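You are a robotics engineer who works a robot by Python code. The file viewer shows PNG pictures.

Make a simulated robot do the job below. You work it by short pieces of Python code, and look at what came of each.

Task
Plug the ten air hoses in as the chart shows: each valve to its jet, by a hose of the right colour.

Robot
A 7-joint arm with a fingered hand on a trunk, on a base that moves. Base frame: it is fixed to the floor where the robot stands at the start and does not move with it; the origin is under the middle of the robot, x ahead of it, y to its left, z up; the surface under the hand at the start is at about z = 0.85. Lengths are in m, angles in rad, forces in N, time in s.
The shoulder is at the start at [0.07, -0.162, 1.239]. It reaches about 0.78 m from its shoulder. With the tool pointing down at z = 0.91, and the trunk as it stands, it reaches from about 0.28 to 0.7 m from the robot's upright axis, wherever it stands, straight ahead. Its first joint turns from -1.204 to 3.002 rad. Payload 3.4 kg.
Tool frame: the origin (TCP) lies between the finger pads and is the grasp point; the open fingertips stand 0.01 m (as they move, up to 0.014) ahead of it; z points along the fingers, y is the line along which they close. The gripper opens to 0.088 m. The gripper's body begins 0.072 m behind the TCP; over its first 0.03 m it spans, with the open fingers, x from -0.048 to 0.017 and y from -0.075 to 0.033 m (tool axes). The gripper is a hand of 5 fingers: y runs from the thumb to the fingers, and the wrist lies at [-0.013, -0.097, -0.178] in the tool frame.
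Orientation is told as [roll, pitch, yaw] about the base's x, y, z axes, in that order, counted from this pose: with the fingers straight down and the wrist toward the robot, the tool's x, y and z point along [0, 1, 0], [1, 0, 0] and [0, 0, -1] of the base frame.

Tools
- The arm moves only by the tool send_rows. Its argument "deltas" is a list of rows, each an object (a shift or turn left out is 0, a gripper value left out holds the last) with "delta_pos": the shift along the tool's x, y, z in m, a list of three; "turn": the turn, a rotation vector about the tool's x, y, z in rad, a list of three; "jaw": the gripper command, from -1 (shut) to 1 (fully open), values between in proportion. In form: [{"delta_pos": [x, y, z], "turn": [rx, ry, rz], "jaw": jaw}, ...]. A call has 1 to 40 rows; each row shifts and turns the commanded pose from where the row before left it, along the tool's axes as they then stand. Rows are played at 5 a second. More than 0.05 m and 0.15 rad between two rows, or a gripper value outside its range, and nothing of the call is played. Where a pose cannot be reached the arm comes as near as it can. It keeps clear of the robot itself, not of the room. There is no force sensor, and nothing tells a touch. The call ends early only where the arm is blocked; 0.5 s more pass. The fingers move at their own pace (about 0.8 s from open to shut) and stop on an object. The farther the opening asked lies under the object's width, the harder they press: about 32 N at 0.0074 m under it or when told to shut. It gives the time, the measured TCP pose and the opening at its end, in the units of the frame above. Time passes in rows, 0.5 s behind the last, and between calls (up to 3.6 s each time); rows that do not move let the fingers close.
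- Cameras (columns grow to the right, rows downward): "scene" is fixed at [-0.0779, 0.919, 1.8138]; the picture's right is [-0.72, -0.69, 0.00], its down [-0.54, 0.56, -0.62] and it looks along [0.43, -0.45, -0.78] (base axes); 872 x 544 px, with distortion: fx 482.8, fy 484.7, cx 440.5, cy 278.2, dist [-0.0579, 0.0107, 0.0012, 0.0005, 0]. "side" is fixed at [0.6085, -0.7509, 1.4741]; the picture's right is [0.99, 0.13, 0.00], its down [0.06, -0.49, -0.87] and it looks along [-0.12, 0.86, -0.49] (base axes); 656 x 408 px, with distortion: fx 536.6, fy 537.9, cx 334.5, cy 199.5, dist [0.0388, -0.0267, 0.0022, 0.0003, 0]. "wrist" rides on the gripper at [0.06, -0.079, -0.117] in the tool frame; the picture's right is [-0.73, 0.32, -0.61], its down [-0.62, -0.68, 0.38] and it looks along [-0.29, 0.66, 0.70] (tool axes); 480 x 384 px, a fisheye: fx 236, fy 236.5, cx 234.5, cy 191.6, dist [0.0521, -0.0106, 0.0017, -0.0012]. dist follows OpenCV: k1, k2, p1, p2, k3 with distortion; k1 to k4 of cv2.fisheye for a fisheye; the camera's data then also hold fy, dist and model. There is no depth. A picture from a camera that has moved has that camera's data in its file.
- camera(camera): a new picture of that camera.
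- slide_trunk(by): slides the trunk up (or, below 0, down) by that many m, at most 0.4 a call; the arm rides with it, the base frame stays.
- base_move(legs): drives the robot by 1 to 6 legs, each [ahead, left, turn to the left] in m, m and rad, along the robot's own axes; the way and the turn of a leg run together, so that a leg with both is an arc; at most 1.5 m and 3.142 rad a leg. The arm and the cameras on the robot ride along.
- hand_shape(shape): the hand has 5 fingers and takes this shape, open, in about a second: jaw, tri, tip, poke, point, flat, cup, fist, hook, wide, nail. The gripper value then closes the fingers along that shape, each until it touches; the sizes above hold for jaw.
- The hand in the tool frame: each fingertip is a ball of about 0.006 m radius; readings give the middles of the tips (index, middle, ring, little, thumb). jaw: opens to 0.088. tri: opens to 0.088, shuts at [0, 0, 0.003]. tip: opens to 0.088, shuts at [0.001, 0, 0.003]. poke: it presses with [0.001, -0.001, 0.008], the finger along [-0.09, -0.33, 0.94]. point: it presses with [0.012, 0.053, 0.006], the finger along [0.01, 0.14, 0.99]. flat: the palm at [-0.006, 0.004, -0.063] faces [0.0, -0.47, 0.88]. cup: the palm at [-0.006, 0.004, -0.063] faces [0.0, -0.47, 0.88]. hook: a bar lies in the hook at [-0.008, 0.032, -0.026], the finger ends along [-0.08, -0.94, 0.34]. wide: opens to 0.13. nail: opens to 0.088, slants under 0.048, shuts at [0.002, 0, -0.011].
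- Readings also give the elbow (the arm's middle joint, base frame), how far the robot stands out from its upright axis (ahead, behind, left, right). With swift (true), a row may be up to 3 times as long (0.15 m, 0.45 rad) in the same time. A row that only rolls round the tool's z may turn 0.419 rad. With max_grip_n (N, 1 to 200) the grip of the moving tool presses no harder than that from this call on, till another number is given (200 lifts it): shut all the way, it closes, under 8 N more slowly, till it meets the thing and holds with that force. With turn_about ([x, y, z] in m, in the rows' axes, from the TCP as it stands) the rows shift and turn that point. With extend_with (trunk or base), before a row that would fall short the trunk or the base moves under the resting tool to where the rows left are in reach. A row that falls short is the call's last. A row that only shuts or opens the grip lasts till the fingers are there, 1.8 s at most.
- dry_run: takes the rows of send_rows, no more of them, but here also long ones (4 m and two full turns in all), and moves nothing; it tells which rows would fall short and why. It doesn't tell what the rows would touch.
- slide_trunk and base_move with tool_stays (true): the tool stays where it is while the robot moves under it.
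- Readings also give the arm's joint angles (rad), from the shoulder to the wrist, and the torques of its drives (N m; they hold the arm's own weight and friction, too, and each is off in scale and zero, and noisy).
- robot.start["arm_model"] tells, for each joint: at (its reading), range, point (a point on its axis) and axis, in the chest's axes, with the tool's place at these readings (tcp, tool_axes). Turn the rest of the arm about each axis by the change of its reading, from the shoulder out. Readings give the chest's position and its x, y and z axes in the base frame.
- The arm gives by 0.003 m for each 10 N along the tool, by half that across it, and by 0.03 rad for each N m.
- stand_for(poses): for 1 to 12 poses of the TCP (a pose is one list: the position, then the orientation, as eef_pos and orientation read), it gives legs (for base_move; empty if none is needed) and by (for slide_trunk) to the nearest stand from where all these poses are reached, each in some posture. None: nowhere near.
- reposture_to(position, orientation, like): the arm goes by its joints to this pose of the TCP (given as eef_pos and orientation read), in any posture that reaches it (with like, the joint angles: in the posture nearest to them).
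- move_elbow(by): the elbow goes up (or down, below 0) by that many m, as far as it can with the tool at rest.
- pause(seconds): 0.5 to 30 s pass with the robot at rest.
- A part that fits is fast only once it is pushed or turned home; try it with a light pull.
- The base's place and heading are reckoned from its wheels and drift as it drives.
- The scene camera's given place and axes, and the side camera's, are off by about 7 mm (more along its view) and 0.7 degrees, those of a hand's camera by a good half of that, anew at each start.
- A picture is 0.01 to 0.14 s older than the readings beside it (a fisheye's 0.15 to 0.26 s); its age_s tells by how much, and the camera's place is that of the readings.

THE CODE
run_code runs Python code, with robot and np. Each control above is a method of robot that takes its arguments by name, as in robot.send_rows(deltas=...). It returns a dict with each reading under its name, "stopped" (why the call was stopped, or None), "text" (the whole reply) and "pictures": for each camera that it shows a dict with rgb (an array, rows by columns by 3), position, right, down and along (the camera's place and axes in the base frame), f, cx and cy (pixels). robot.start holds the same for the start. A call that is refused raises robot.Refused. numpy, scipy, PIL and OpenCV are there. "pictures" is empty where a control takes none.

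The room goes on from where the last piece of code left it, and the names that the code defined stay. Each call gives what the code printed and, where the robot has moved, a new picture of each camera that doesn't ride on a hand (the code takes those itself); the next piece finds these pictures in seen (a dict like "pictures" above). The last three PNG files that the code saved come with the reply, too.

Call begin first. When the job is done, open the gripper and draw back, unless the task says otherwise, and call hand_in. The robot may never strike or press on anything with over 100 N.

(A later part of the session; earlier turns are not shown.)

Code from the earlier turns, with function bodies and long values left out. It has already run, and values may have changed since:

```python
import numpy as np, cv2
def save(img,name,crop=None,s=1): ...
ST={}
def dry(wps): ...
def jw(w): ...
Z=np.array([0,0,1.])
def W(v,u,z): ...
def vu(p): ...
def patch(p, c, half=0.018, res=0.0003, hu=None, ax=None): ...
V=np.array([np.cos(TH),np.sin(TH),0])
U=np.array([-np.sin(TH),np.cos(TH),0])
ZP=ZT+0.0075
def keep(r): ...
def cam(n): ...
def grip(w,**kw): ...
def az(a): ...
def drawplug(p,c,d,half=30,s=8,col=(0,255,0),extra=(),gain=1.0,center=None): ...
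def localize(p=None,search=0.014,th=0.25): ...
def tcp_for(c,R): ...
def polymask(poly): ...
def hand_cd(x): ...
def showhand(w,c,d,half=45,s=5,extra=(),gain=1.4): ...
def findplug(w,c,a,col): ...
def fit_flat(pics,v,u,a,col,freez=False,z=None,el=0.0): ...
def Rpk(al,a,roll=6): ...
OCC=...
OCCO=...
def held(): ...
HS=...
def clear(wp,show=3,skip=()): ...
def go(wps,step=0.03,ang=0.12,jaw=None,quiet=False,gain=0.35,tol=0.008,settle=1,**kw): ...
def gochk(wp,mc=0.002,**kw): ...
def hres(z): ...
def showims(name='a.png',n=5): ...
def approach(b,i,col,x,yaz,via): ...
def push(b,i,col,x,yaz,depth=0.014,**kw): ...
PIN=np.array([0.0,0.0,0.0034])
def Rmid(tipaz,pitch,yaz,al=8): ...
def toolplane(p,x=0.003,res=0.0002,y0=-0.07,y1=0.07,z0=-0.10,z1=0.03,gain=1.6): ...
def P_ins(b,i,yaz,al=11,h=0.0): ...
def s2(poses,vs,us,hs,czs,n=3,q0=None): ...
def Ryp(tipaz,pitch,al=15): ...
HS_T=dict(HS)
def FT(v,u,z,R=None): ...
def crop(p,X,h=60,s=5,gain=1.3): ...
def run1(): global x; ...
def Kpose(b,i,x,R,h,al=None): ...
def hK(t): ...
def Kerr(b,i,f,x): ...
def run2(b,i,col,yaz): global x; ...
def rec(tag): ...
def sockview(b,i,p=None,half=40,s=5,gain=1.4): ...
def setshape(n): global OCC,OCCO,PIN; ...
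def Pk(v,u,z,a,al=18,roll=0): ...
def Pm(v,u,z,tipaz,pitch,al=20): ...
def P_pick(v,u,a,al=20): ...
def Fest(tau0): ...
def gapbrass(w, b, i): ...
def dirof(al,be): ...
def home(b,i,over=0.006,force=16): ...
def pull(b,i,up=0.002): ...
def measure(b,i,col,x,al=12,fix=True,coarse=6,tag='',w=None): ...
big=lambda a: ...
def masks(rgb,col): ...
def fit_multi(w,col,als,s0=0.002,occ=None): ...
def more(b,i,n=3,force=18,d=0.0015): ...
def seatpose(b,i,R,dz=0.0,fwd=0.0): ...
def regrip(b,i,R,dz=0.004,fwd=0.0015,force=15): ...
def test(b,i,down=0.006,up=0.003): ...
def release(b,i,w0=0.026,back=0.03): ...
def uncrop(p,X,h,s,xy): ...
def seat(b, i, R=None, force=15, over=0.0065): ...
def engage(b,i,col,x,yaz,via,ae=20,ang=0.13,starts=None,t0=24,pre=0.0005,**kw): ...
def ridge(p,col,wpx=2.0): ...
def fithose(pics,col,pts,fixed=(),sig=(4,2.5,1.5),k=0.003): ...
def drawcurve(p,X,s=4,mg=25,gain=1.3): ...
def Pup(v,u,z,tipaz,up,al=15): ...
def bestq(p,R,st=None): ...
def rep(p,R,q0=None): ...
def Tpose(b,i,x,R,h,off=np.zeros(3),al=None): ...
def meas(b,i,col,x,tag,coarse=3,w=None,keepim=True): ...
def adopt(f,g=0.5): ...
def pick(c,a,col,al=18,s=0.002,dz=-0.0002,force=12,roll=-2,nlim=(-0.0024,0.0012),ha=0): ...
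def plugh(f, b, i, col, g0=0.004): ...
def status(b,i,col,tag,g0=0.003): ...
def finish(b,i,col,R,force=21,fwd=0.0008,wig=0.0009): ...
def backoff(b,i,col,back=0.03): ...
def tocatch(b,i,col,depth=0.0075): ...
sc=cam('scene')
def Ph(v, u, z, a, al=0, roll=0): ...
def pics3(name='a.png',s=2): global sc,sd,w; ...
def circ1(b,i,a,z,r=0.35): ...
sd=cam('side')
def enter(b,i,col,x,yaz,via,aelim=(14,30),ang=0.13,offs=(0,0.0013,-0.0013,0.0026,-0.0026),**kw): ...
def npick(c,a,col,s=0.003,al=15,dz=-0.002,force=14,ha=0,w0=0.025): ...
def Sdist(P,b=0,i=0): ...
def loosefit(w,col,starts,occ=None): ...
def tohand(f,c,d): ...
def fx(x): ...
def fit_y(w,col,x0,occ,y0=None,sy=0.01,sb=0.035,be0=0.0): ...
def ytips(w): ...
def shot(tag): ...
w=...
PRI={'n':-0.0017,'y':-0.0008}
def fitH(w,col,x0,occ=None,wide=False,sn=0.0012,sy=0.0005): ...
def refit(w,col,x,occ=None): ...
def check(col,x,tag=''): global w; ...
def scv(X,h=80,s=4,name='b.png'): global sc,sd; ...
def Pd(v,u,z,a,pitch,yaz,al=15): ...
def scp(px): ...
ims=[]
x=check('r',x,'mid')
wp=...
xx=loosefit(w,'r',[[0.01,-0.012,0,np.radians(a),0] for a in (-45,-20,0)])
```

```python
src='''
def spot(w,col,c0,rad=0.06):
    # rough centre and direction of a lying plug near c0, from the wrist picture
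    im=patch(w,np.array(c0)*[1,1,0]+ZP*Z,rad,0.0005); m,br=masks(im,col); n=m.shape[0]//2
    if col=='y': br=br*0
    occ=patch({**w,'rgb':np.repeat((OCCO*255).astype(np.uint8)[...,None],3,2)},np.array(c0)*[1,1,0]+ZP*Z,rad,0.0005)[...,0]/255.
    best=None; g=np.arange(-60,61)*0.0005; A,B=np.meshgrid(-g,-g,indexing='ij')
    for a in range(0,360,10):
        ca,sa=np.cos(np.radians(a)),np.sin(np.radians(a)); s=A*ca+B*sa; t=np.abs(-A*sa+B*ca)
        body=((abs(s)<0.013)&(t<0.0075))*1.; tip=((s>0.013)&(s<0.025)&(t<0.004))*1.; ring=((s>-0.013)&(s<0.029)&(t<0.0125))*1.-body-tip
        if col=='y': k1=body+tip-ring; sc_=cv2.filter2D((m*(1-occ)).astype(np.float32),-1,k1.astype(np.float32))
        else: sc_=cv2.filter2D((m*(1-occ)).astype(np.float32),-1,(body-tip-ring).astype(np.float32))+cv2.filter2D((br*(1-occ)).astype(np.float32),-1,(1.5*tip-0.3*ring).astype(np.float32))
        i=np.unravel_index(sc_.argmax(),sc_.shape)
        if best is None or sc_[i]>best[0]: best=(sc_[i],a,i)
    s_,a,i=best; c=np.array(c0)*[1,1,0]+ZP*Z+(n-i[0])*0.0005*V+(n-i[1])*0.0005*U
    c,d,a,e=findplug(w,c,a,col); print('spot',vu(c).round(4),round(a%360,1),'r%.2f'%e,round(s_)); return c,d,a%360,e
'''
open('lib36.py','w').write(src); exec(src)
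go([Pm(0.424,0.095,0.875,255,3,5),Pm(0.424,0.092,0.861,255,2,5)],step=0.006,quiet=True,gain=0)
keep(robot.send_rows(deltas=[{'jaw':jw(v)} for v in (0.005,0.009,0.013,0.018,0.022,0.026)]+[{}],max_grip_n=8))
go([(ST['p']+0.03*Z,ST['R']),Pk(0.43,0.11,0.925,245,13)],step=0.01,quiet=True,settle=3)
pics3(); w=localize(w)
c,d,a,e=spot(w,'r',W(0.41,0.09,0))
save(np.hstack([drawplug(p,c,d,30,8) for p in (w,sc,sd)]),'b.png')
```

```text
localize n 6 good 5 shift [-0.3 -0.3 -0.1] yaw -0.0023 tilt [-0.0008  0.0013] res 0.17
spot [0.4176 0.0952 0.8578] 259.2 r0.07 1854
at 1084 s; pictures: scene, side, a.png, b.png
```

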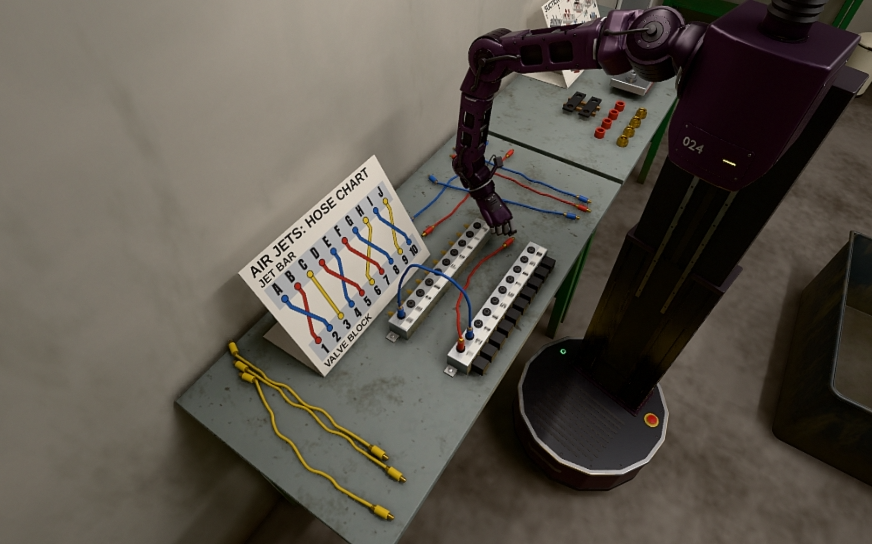

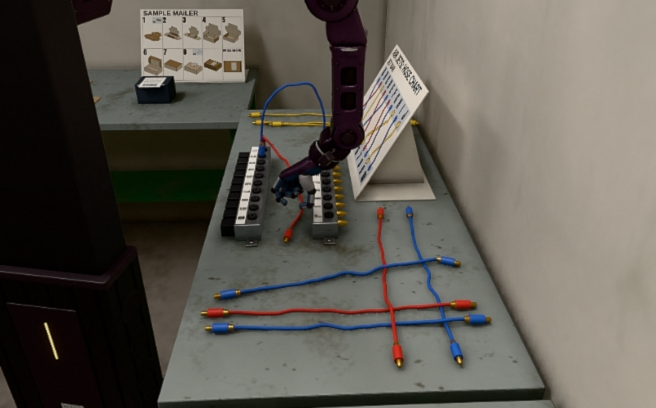

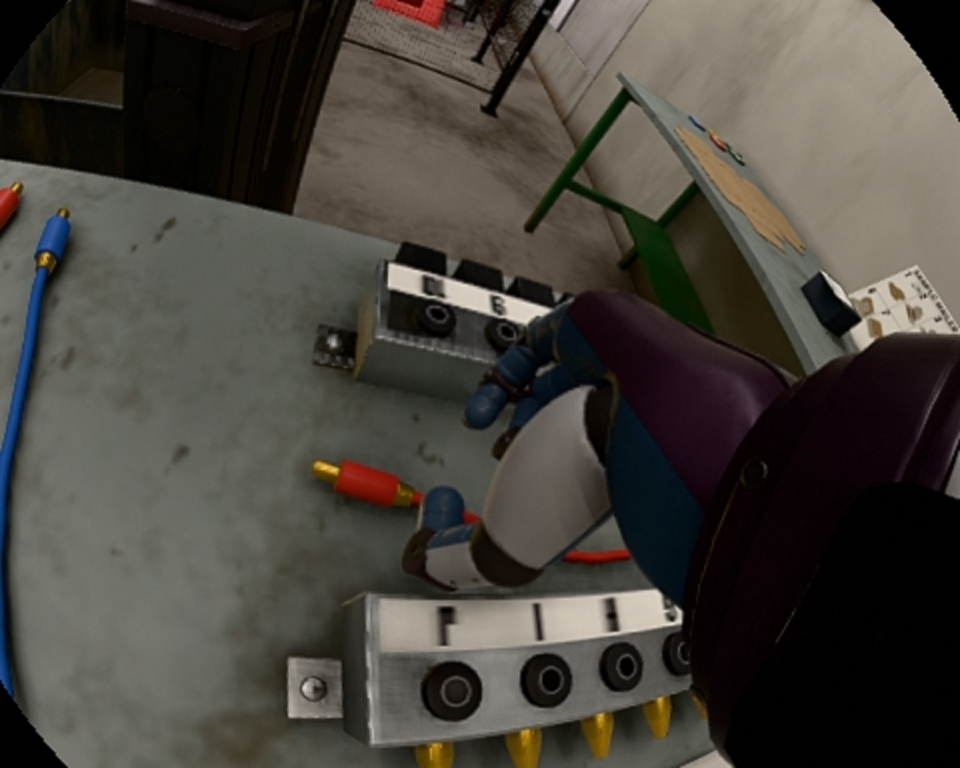

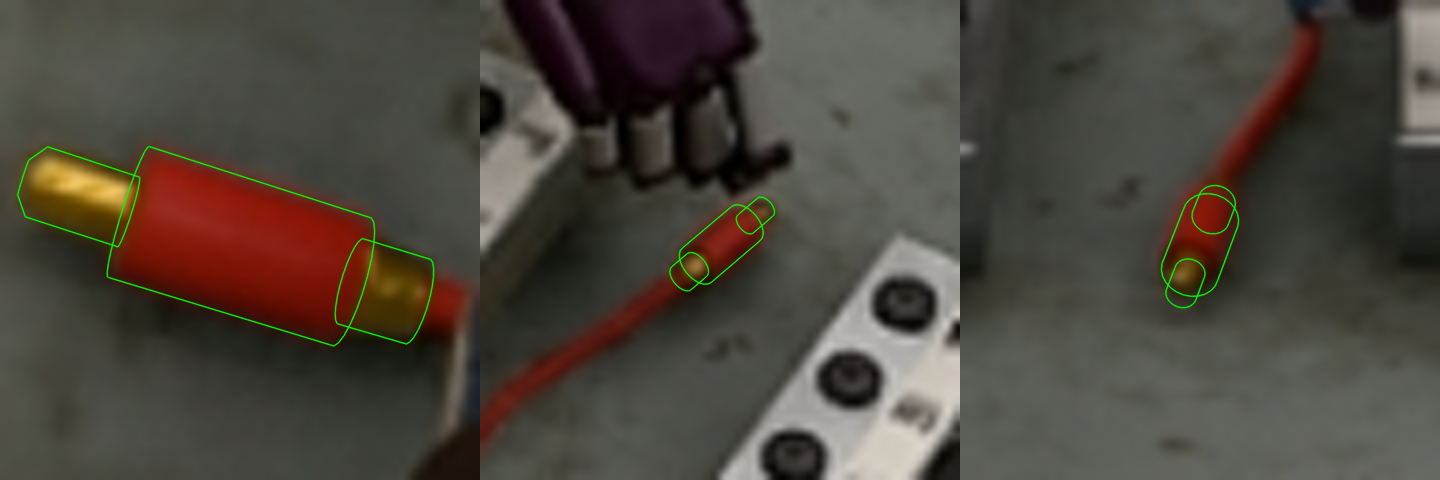

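```python
src='''
def be_tips(w): t=w['tips']; return -np.arctan2(t[0,0]-t[4,0],t[0,1]-t[4,1])
def npick(c,a,col,s=0.002,al=15,n=0.0,force=9,w0=0.025,hov=True):
    global w
    if hov:
        Rp=Rpk(al,a,0); go([(tcp_for(c-(s+0.006)*az(a)+0.025*Z,Rp),Rp,0.015)],step=0.03,quiet=True,settle=3,jaw=jw(0.03)); w=cam('wrist')
        c2,d2,a2,e=findplug(w,c,a,col); print('plug',vu(c2).round(4),round(a2,1),'res',round(e,3),'moved',(vu(c2-c)*1000).round(1)); ims.append(drawplug(w,c2,az(a2),40,4,gain=1.4))
        assert e<0.2 and np.linalg.norm(c2-c)<0.012,'plug not where expected'
        c,a=c2,a2
    Rp=Rpk(al,a,0); g=c-s*az(a)
    go([(tcp_for(g+0.009*Z,Rp),Rp)],step=0.01,jaw=jw(w0),quiet=True,settle=1)
    go([(tcp_for(g+n*Z,Rp),Rp)],step=0.004,gain=0,quiet=True,settle=3)
    for k in range(3):
        w=cam('wrist'); c1,d1,a1,e1=findplug(w,c,a,col); xp=tohand(w,c1,d1); print('   down',fx(xp),'r%.2f'%e1)
        if k==2 or (abs(xp[1]-n)<0.0007 and abs(xp[2]+0.0005)<0.0011 and abs(xp[0]-s)<0.002 and abs(xp[4])<0.09): break
        R2=Rpk(al,a1,0) if abs(xp[4])>0.05 else ST['R']; dd=(c1-s*d1+n*Z+0.0005*R2[:,1])-(w['tp']+w['tR']@PIN)
        go([(ST['p']+ST['R']@PIN-R2@PIN+0.85*dd,R2)],step=0.004,gain=0,quiet=True,settle=3); c,a=c1,a1
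    xs0,_=fit_y(w,col,xp,OCCO); ims.append(showhand(w,*hand_cd(xp),40,4))
    keep(robot.send_rows(deltas=[{'jaw':-1},{'jaw':-1},{},{}],max_grip_n=5)); w=cam('wrist'); f=dict(w); f['occ']=OCC
    c2,d2,a2,e2=fit_flat([f],*vu(c1)[:2],a1,col); xq=tohand(w,c2,d2); print('   shut',fx(xq),'r%.2f'%e2,'tips %.1f %.1f'%ytips(w))
    PRI['n'],PRI['y']=xq[1],xq[2]
    go([(ST['p']+0.004*Z,ST['R']),(ST['p']+0.016*Z,ST['R'])],step=0.006,max_grip_n=force,quiet=True,settle=3,gain=0)
    x=check(col,xq,'lifted'); xs,_=fit_y(w,col,x,OCC); PRI['al']=x[3]
    print('   size y: before %.1f (plane %.1f) lifted %.1f'%(xs0[2]*1000,xp[2]*1000,xs[2]*1000),'tips %.1f %.1f'%ytips(w),'be_tips %.1f'%np.degrees(be_tips(w)))
    return x
'''
open('lib37.py','w').write(src); exec(src)
ims=[]
x=npick(c,a,'r',al=15,n=0.0002); x2=x
wp=[Pm(0.42,0.092,0.885,235,5,15),Pm(0.418,0.094,0.885,200,5,15),Pm(0.415,0.102,0.885,165,5,15)]
for P in wp: print(Sdist(P))
print(dry(wp)[:200]); clear(wp,3)
showims()
```

```text
plug [0.4173 0.0946 0.8578] 260.0 res 0.063 moved [-0.3 -0.6 -0. ]
   down [1.6 0.3 5. ] [15.1  2.6] r0.07
   down [2.1 1.8 4. ] [15.1  3.4] r0.08
   down [ 3.5 -0.9  0.1] [15.   0.6] r0.08
   shut [ 3.6 -0.9 -0.7] [15.  -3.2] r0.07 tips -1.7 23.8
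   lifted [ 3.6 -0.7 -0.9] [17.9 -1. ] r0.07 [[2.8, 9.4, -9.8], [2.5, -12.4, -11.9]]
   size y: before -2.1 (plane 0.1) lifted -2.9 tips -1.5 21.8 be_tips -0.8
(np.float64(0.36526894809777033), array([0.43 , 0.106, 0.888]))
(np.float64(0.3724078033896886), array([0.434, 0.099, 0.888]))
(np.float64(0.37395575040535955), array([0.431, 0.097, 0.888]))
every row is in reach
fingertips at the last pose, as now bent (base frame): [[0.391, 0.177, 0.885], [0.408, 0.166, 0.921], [0.421, 0.162, 0.925], [0.432, 0.16, 0.927], [0.391, 0.155, 0.886]]
clear [('jet', 10, 'lpip', '14/14'), ('valve', 20, 'ipip', '0/14'), ('vsock', 23, 'ipip', '0/14')]
at 1093 s; pictures: scene, side, a.png
```

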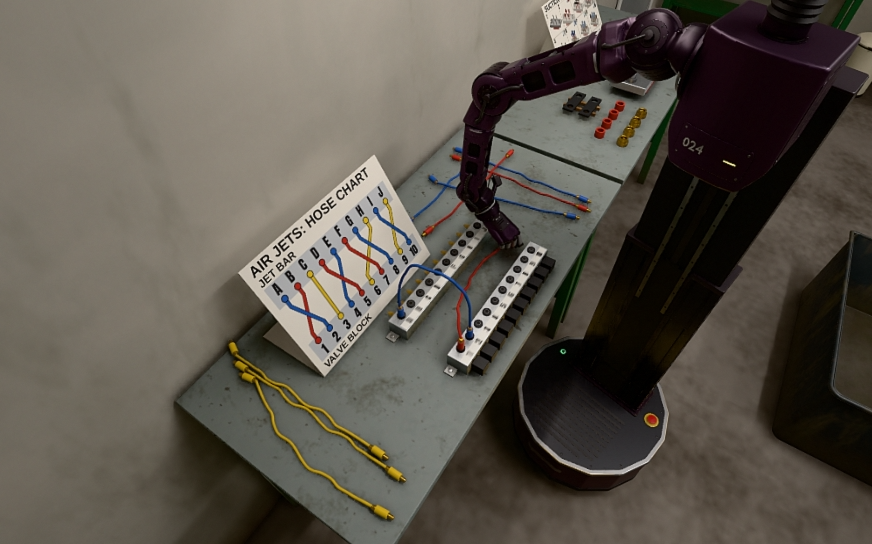

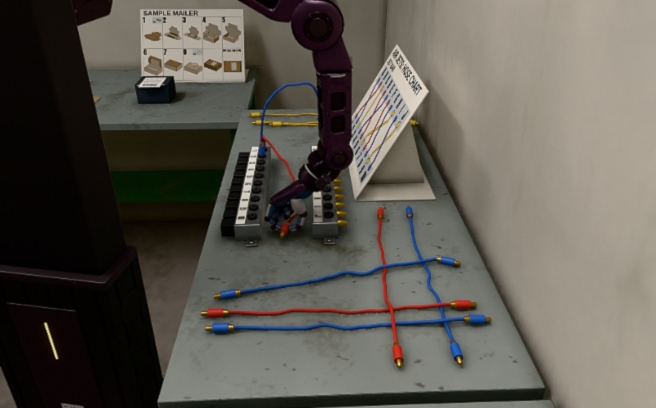

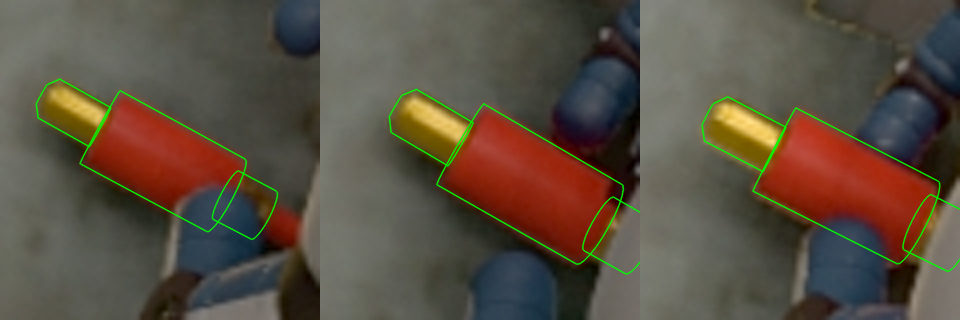

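```python
ims=[]; out=[]
for P in wp[1:]:
    go([wp[0],P] if P is wp[1] else [P],step=0.01,ang=0.08,quiet=True,settle=3); x=check('r',x,'yaw'); sc=cam('scene'); sd=cam('side'); out.append(np.vstack([crop(sc,W(0.42,0.15,0.88),50,5),crop(sd,W(0.42,0.15,0.88),50,5)]))
save(np.hstack(out),'b.png'); showims(); save(w['rgb'],'c.png',None,2)
```

```text
yaw [ 2.3 -0.2 -1.1] [28.2 -3.6] r0.09 [[2.8, 9.4, -9.8], [0.2, -12.8, -11.4]]
   yaw [ 2.3 -1.  -0.9] [34.3 -4.7] r0.11 [[4.1, 9.9, -10.1], [0.6, -11.7, -11.7]]
at 1099 s; pictures: scene, side, b.png, a.png, c.png
```

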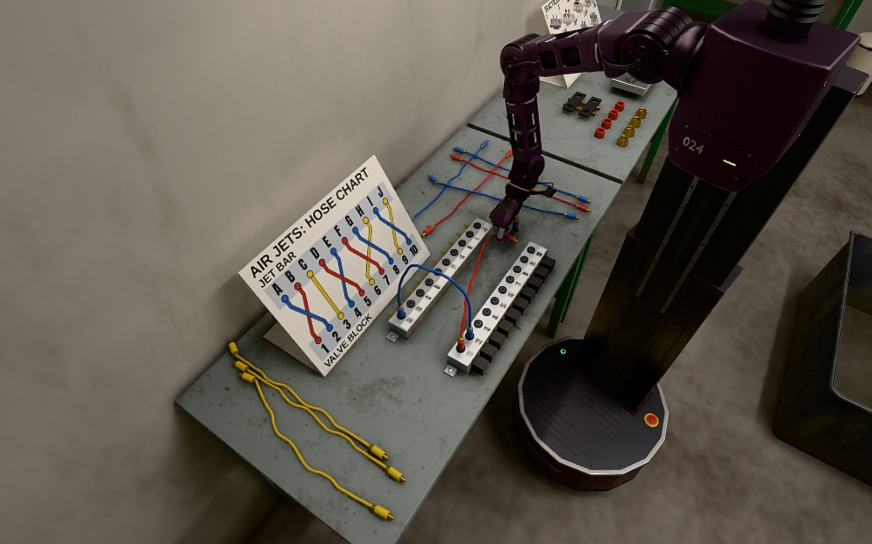

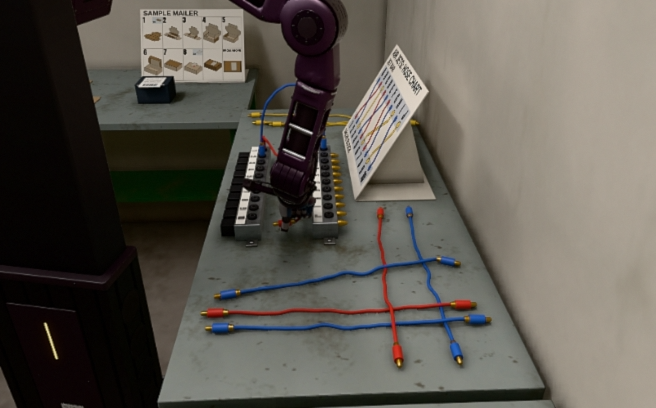

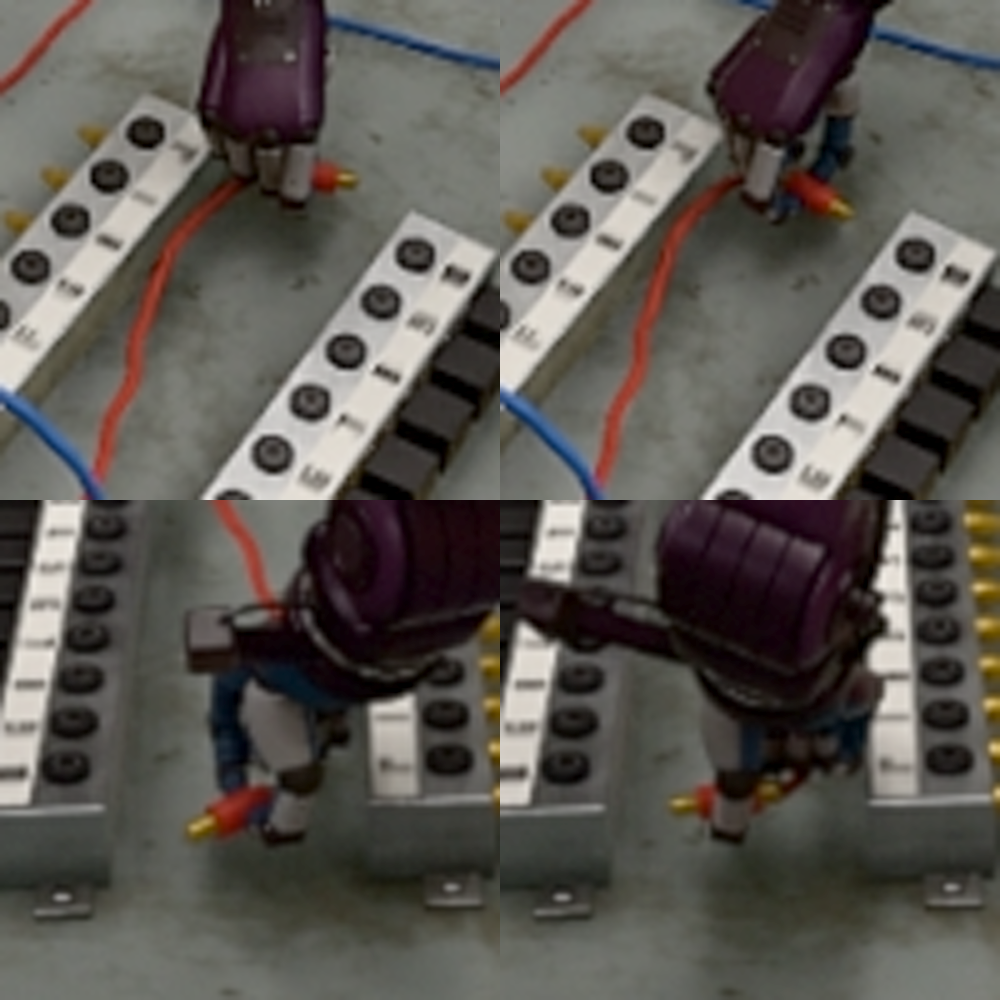

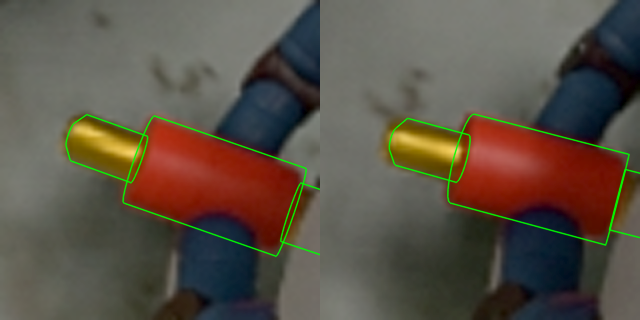

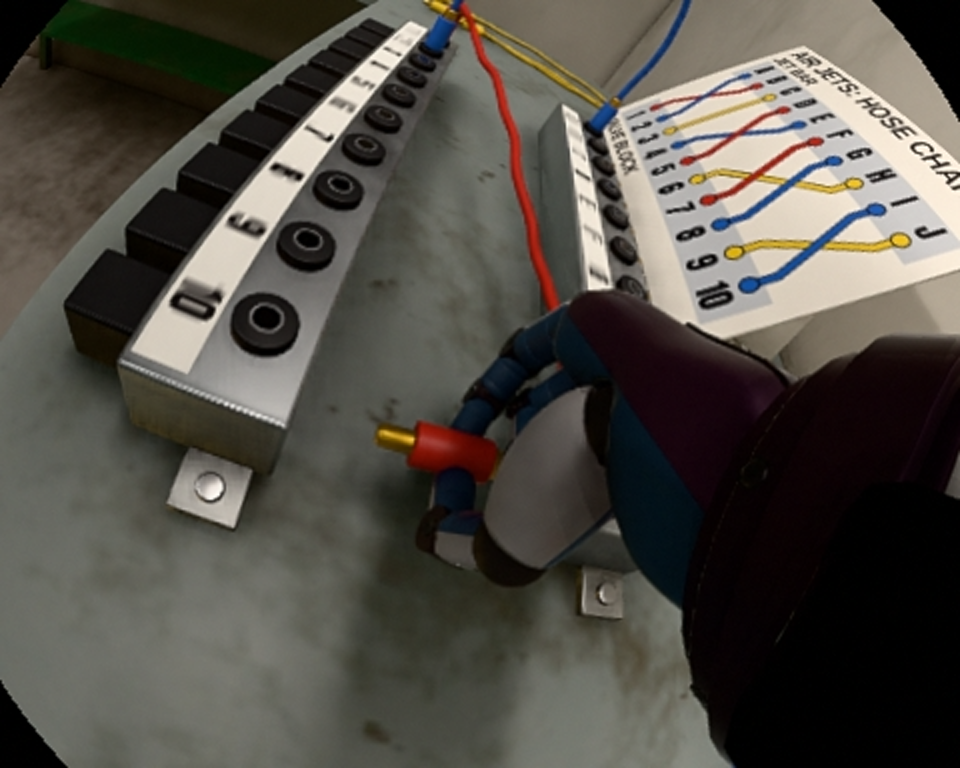

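```python
go([Pm(0.418,0.094,0.885,200,5,15),Pm(0.418,0.095,0.88,240,3,15),Pm(0.418,0.096,0.875,260,0,15)],step=0.01,ang=0.1,quiet=True,settle=3); ims=[]; x=check('r',x,'back')
go([Pm(0.418,0.096,0.858,260,0,15)],step=0.006,quiet=True,gain=0)
keep(robot.send_rows(deltas=[{'jaw':jw(v)} for v in (0.016,0.02,0.025)]+[{}]))
go([(ST['p']+0.03*Z,ST['R']),Pk(0.425,0.10,0.96,255,8)],step=0.015,quiet=True)
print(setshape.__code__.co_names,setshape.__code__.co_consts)
OCC_3=polymask([(202,250),(202,243),(206,237),(211,235),(219,234),(224,236),(236,236),(238,229),(243,218),(253,206),(265,196),(290,186),(330,190),(330,290),(250,273),(236,267),(228,266),(206,256)])
OCCO_3=polymask([(200,260),(201,250),(208,243),(222,244),(236,247),(237,236),(243,226),(230,226),(228,216),(216,216),(214,205),(224,184),(250,163),(285,142),(480,142),(480,384),(330,384),(330,270),(252,284),(232,279),(206,271)])
HS_3=dict(HS_T); HS_3.update({'idip':((0.0065,0.024,-0.009),0.007),'ipip':((0.008,0.033,-0.03),0.008),'mdip':((-0.007,0.026,-0.009),0.007),'mpip':((-0.007,0.035,-0.03),0.008)})
setshape0=setshape
def setshape(n):
    global OCC,OCCO,HS,PIN
    if n!='tri': return setshape0(n)
    keep(robot.hand_shape(shape='tri')); OCC,OCCO,HS,PIN=OCC_3,OCCO_3,HS_3,np.array([0.0,-0.0003,0.0036])
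setshape('tri'); grip(0.026); print(ST['r']['fingertips'])
go([Pk(0.42,0.108,0.895,258,8)],step=0.02,quiet=True,settle=3); pics3()
c,d,a,e=spot(w,'r',W(0.418,0.095,0)); save(drawplug(w,c,d,45,8),'b.png')
```

```text
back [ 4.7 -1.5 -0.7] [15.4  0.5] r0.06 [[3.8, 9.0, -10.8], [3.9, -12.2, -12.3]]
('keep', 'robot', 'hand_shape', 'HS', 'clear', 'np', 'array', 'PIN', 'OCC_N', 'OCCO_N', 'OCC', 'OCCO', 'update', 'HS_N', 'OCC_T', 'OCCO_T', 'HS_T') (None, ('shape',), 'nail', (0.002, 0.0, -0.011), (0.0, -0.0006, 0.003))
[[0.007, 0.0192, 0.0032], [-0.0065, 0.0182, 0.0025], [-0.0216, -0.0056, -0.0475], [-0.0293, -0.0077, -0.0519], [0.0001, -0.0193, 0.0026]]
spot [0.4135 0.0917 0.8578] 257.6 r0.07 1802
at 1112 s; pictures: scene, side, a.png, b.png
```

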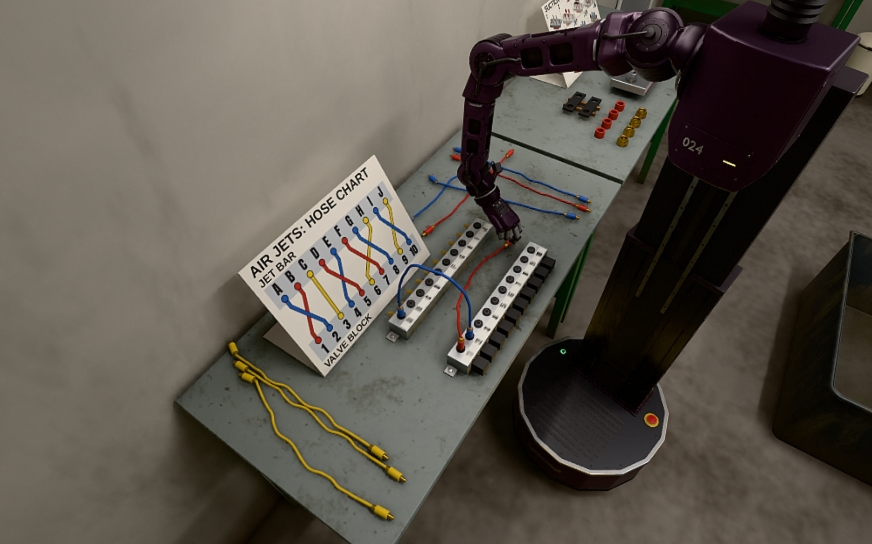

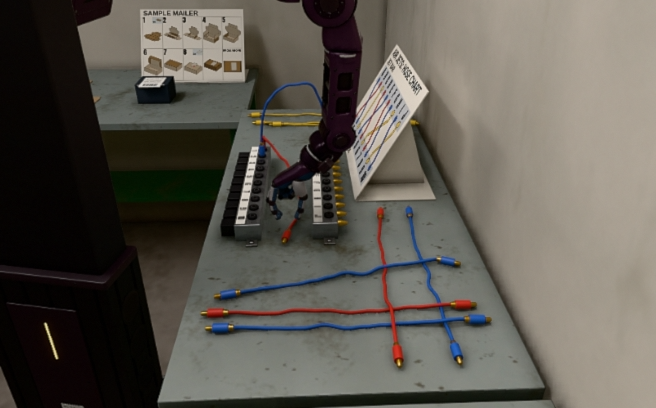

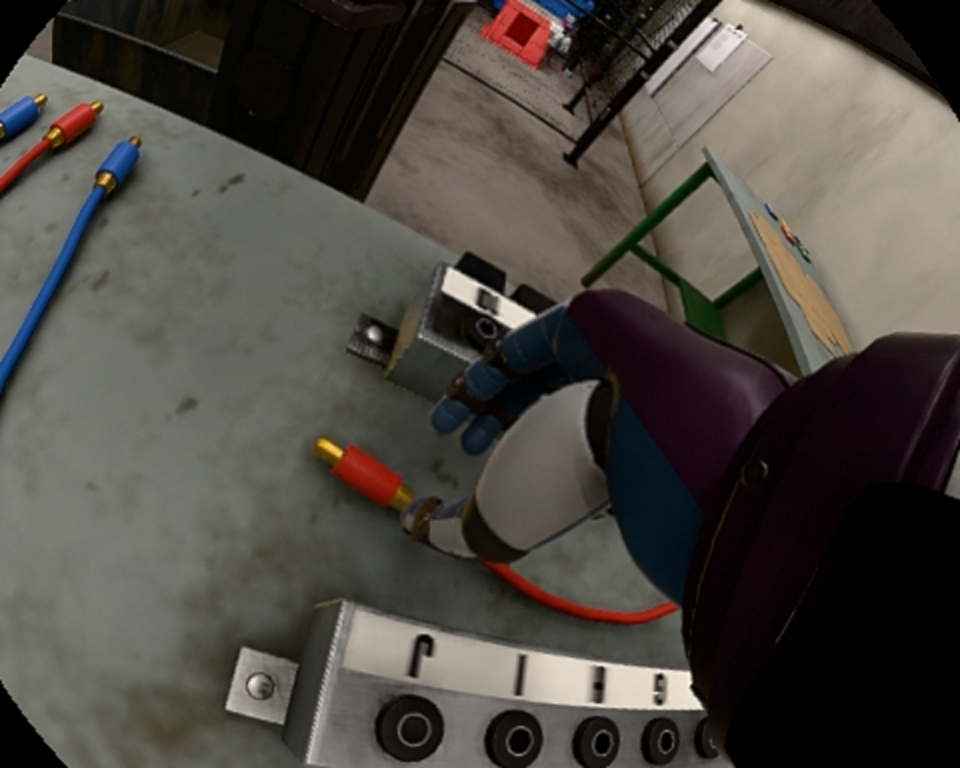

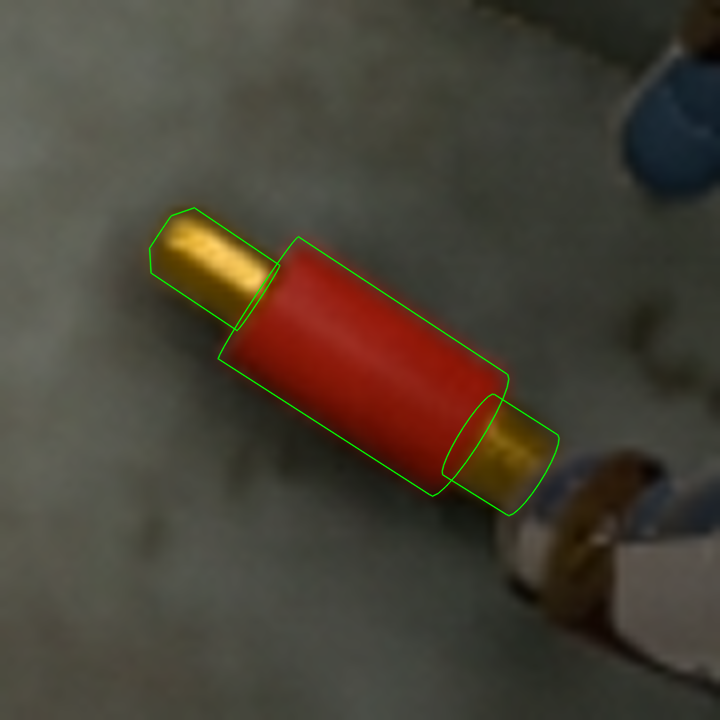

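```python
def tipsT(): return (np.array(ST['r']['fingertips'])[[0,1,4]]*1000).round(1).tolist()
ims=[]
x=npick(c,a,'r',s=0.0,al=5,n=-0.001,force=12,w0=0.023,hov=False); print(tipsT())
for P in ([Pm(0.42,0.092,0.885,235,5,5),Pm(0.418,0.094,0.885,200,5,5)],[Pm(0.418,0.097,0.89,240,20,5),Pm(0.42,0.10,0.905,255,50,5)],[Pm(0.425,0.11,0.93,250,80,5)]):
    gochk(P,step=0.01,ang=0.08,quiet=True,settle=3); x=check('r',x,'test'); print(tipsT(),ST['r']['grip_width'])
    if ST['he']>0.2: break
showims(); scv(W(0.42,0.2,0.92),70)
```

```text
down [ 0.1 -0.6  1.7] [ 5.  -3.9] r0.12
   down [ 0.4 -0.8  1.1] [5.  0.3] r0.10
   down [-0.3 -1.4 -2.2] [5.  0.3] r0.09
   shut [-0.8 -1.6  1.4] [5.  1.2] r0.10 tips 0.0 24.1
   lifted [-0.9 -2.   1.4] [5.6 2.1] r0.10 [[6.9, 12.1, 2.3], [-0.5, -11.4, 1.7]]
   size y: before -4.9 (plane -2.2) lifted -0.5 tips 0.3 23.5 be_tips -17.5
[[6.9, 12.1, 2.3], [-7.9, 11.1, 3.1], [-0.5, -11.4, 1.7]]
   test [-1.7 -1.9  1.4] [13.7 -1.3] r0.08 [[6.9, 12.1, 2.3], [-0.4, -9.7, 3.7]]
[[6.9, 12.1, 2.3], [-8.0, 12.9, 3.3], [-0.4, -9.7, 3.7]] 0.0091
   test [-0.9 -2.   1.6] [7.1 3.4] r0.08 [[6.9, 12.1, 2.3], [1.4, -11.3, 3.3]]
[[6.9, 12.1, 2.3], [-6.4, 11.4, 3.4], [1.4, -11.3, 3.3]] 0.0101
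   test [-1.6 -1.5  1.5] [7.2 2.7] r0.10 [[6.6, 10.9, 2.7], [-0.4, -10.9, 3.6]]
[[6.6, 10.9, 2.7], [-6.4, 11.4, 3.4], [-0.4, -10.9, 3.6]] 0.0097
at 1130 s; pictures: scene, side, a.png, b.png
```

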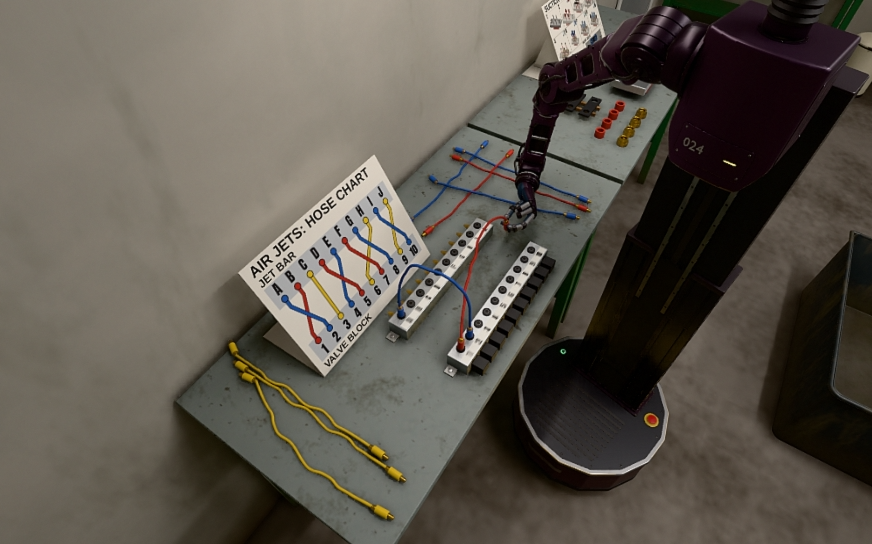

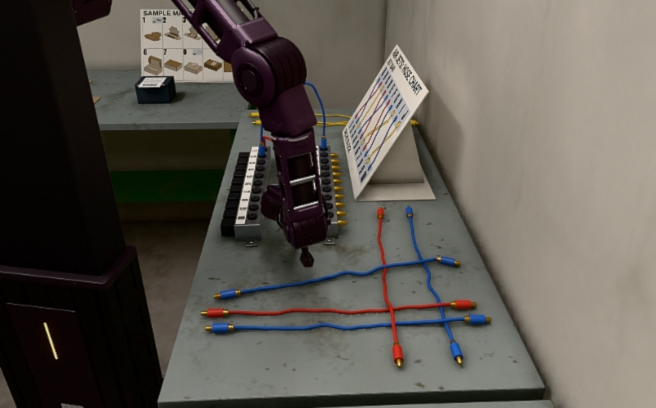

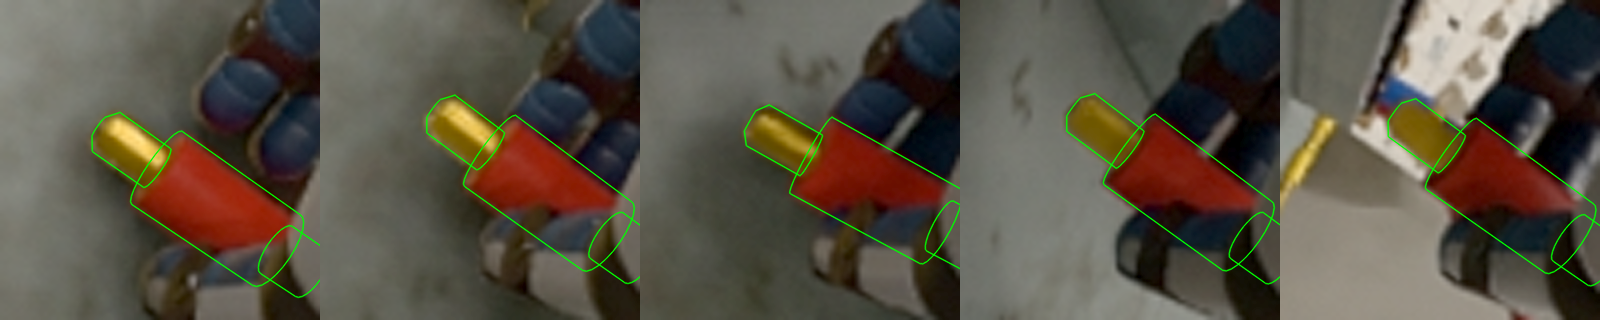

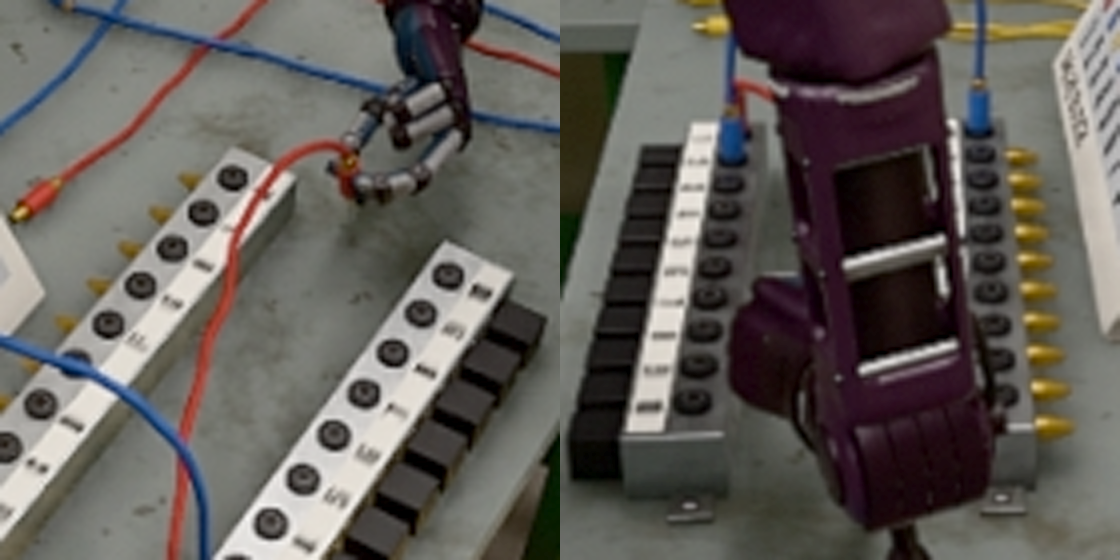

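```python
ims=[]; x2=x
wp=[Pd(0.45,0.16,0.975,270,78,152,7),Pd(0.50,0.22,1.0,335,62,140,7),Pd(0.535,0.30,1.0,350,62,130,7),Pd(0.53,0.37,0.99,350,72,124,7)]
for P in wp: print(Sdist(P))
tail=[P_ins(1,1,120,15,0.03),P_ins(1,1,120,15,0.0),P_ins(1,1,120,7,0.006)]
print(dry(wp+tail)[:300]); clear(wp,4); clear(tail,6)
gochk(wp,step=0.015,ang=0.08,settle=3); x=check('r',x,'mid'); print(tipsT())
scv(W(0.44,0.40,0.98),90); showims(); save(w['rgb'],'c.png',None,2)
```

```text
(np.float64(0.3202653038346365), array([0.449, 0.164, 0.997]))
(np.float64(0.29046371312987396), array([0.489, 0.224, 1.02 ]))
(np.float64(0.2548481476815257), array([0.523, 0.301, 1.019]))
(np.float64(0.21440687516551726), array([0.522, 0.371, 1.011]))
every row is in reach
fingertips at the last pose, as now bent (base frame): [[0.419, 0.506, 0.908], [0.421, 0.507, 0.923], [0.386, 0.461, 0.943], [0.385, 0.457, 0.954], [0.434, 0.489, 0.916]]
clear [('jsock', 30, 'cam', '16/17'), ('jet', 31, 'cam', '17/17'), ('noz', 57, 'cam', '14/17'), ('plug1_0', 70, 'idip', '17/17')]
clear [('table', 8, 'cam', '5/5'), ('jet', 10, 'idip', '3/5'), ('jsock', 11, 'idip', '3/5'), ('vsock', 15, 'wrist', '5/5'), ('valve', 15, 'wrist', '5/5'), ('plug1_0', 16, 'mdip', '3/5')]
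t1135 vuz[0.5272, 0.3682, 0.99] w0.0091 q[-0.23, 0.64, -0.32, 1.23, 1.0, 0.68, -2.07] elb[0.38, 0.01, 1.19] base[0.036, 0.051, 1.349] cz1.441  err [ 0.3 -0.2  0.5] 0.002
   mid [-0.8 -1.2  1.4] [10.4  2.4] r0.08 [[7.8, 10.6, 2.8], [0.8, -10.9, 2.9]]
[[7.8, 10.6, 2.8], [-5.8, 11.3, 2.5], [0.8, -10.9, 2.9]]
at 1135 s; pictures: scene, side, b.png, a.png, c.png
```

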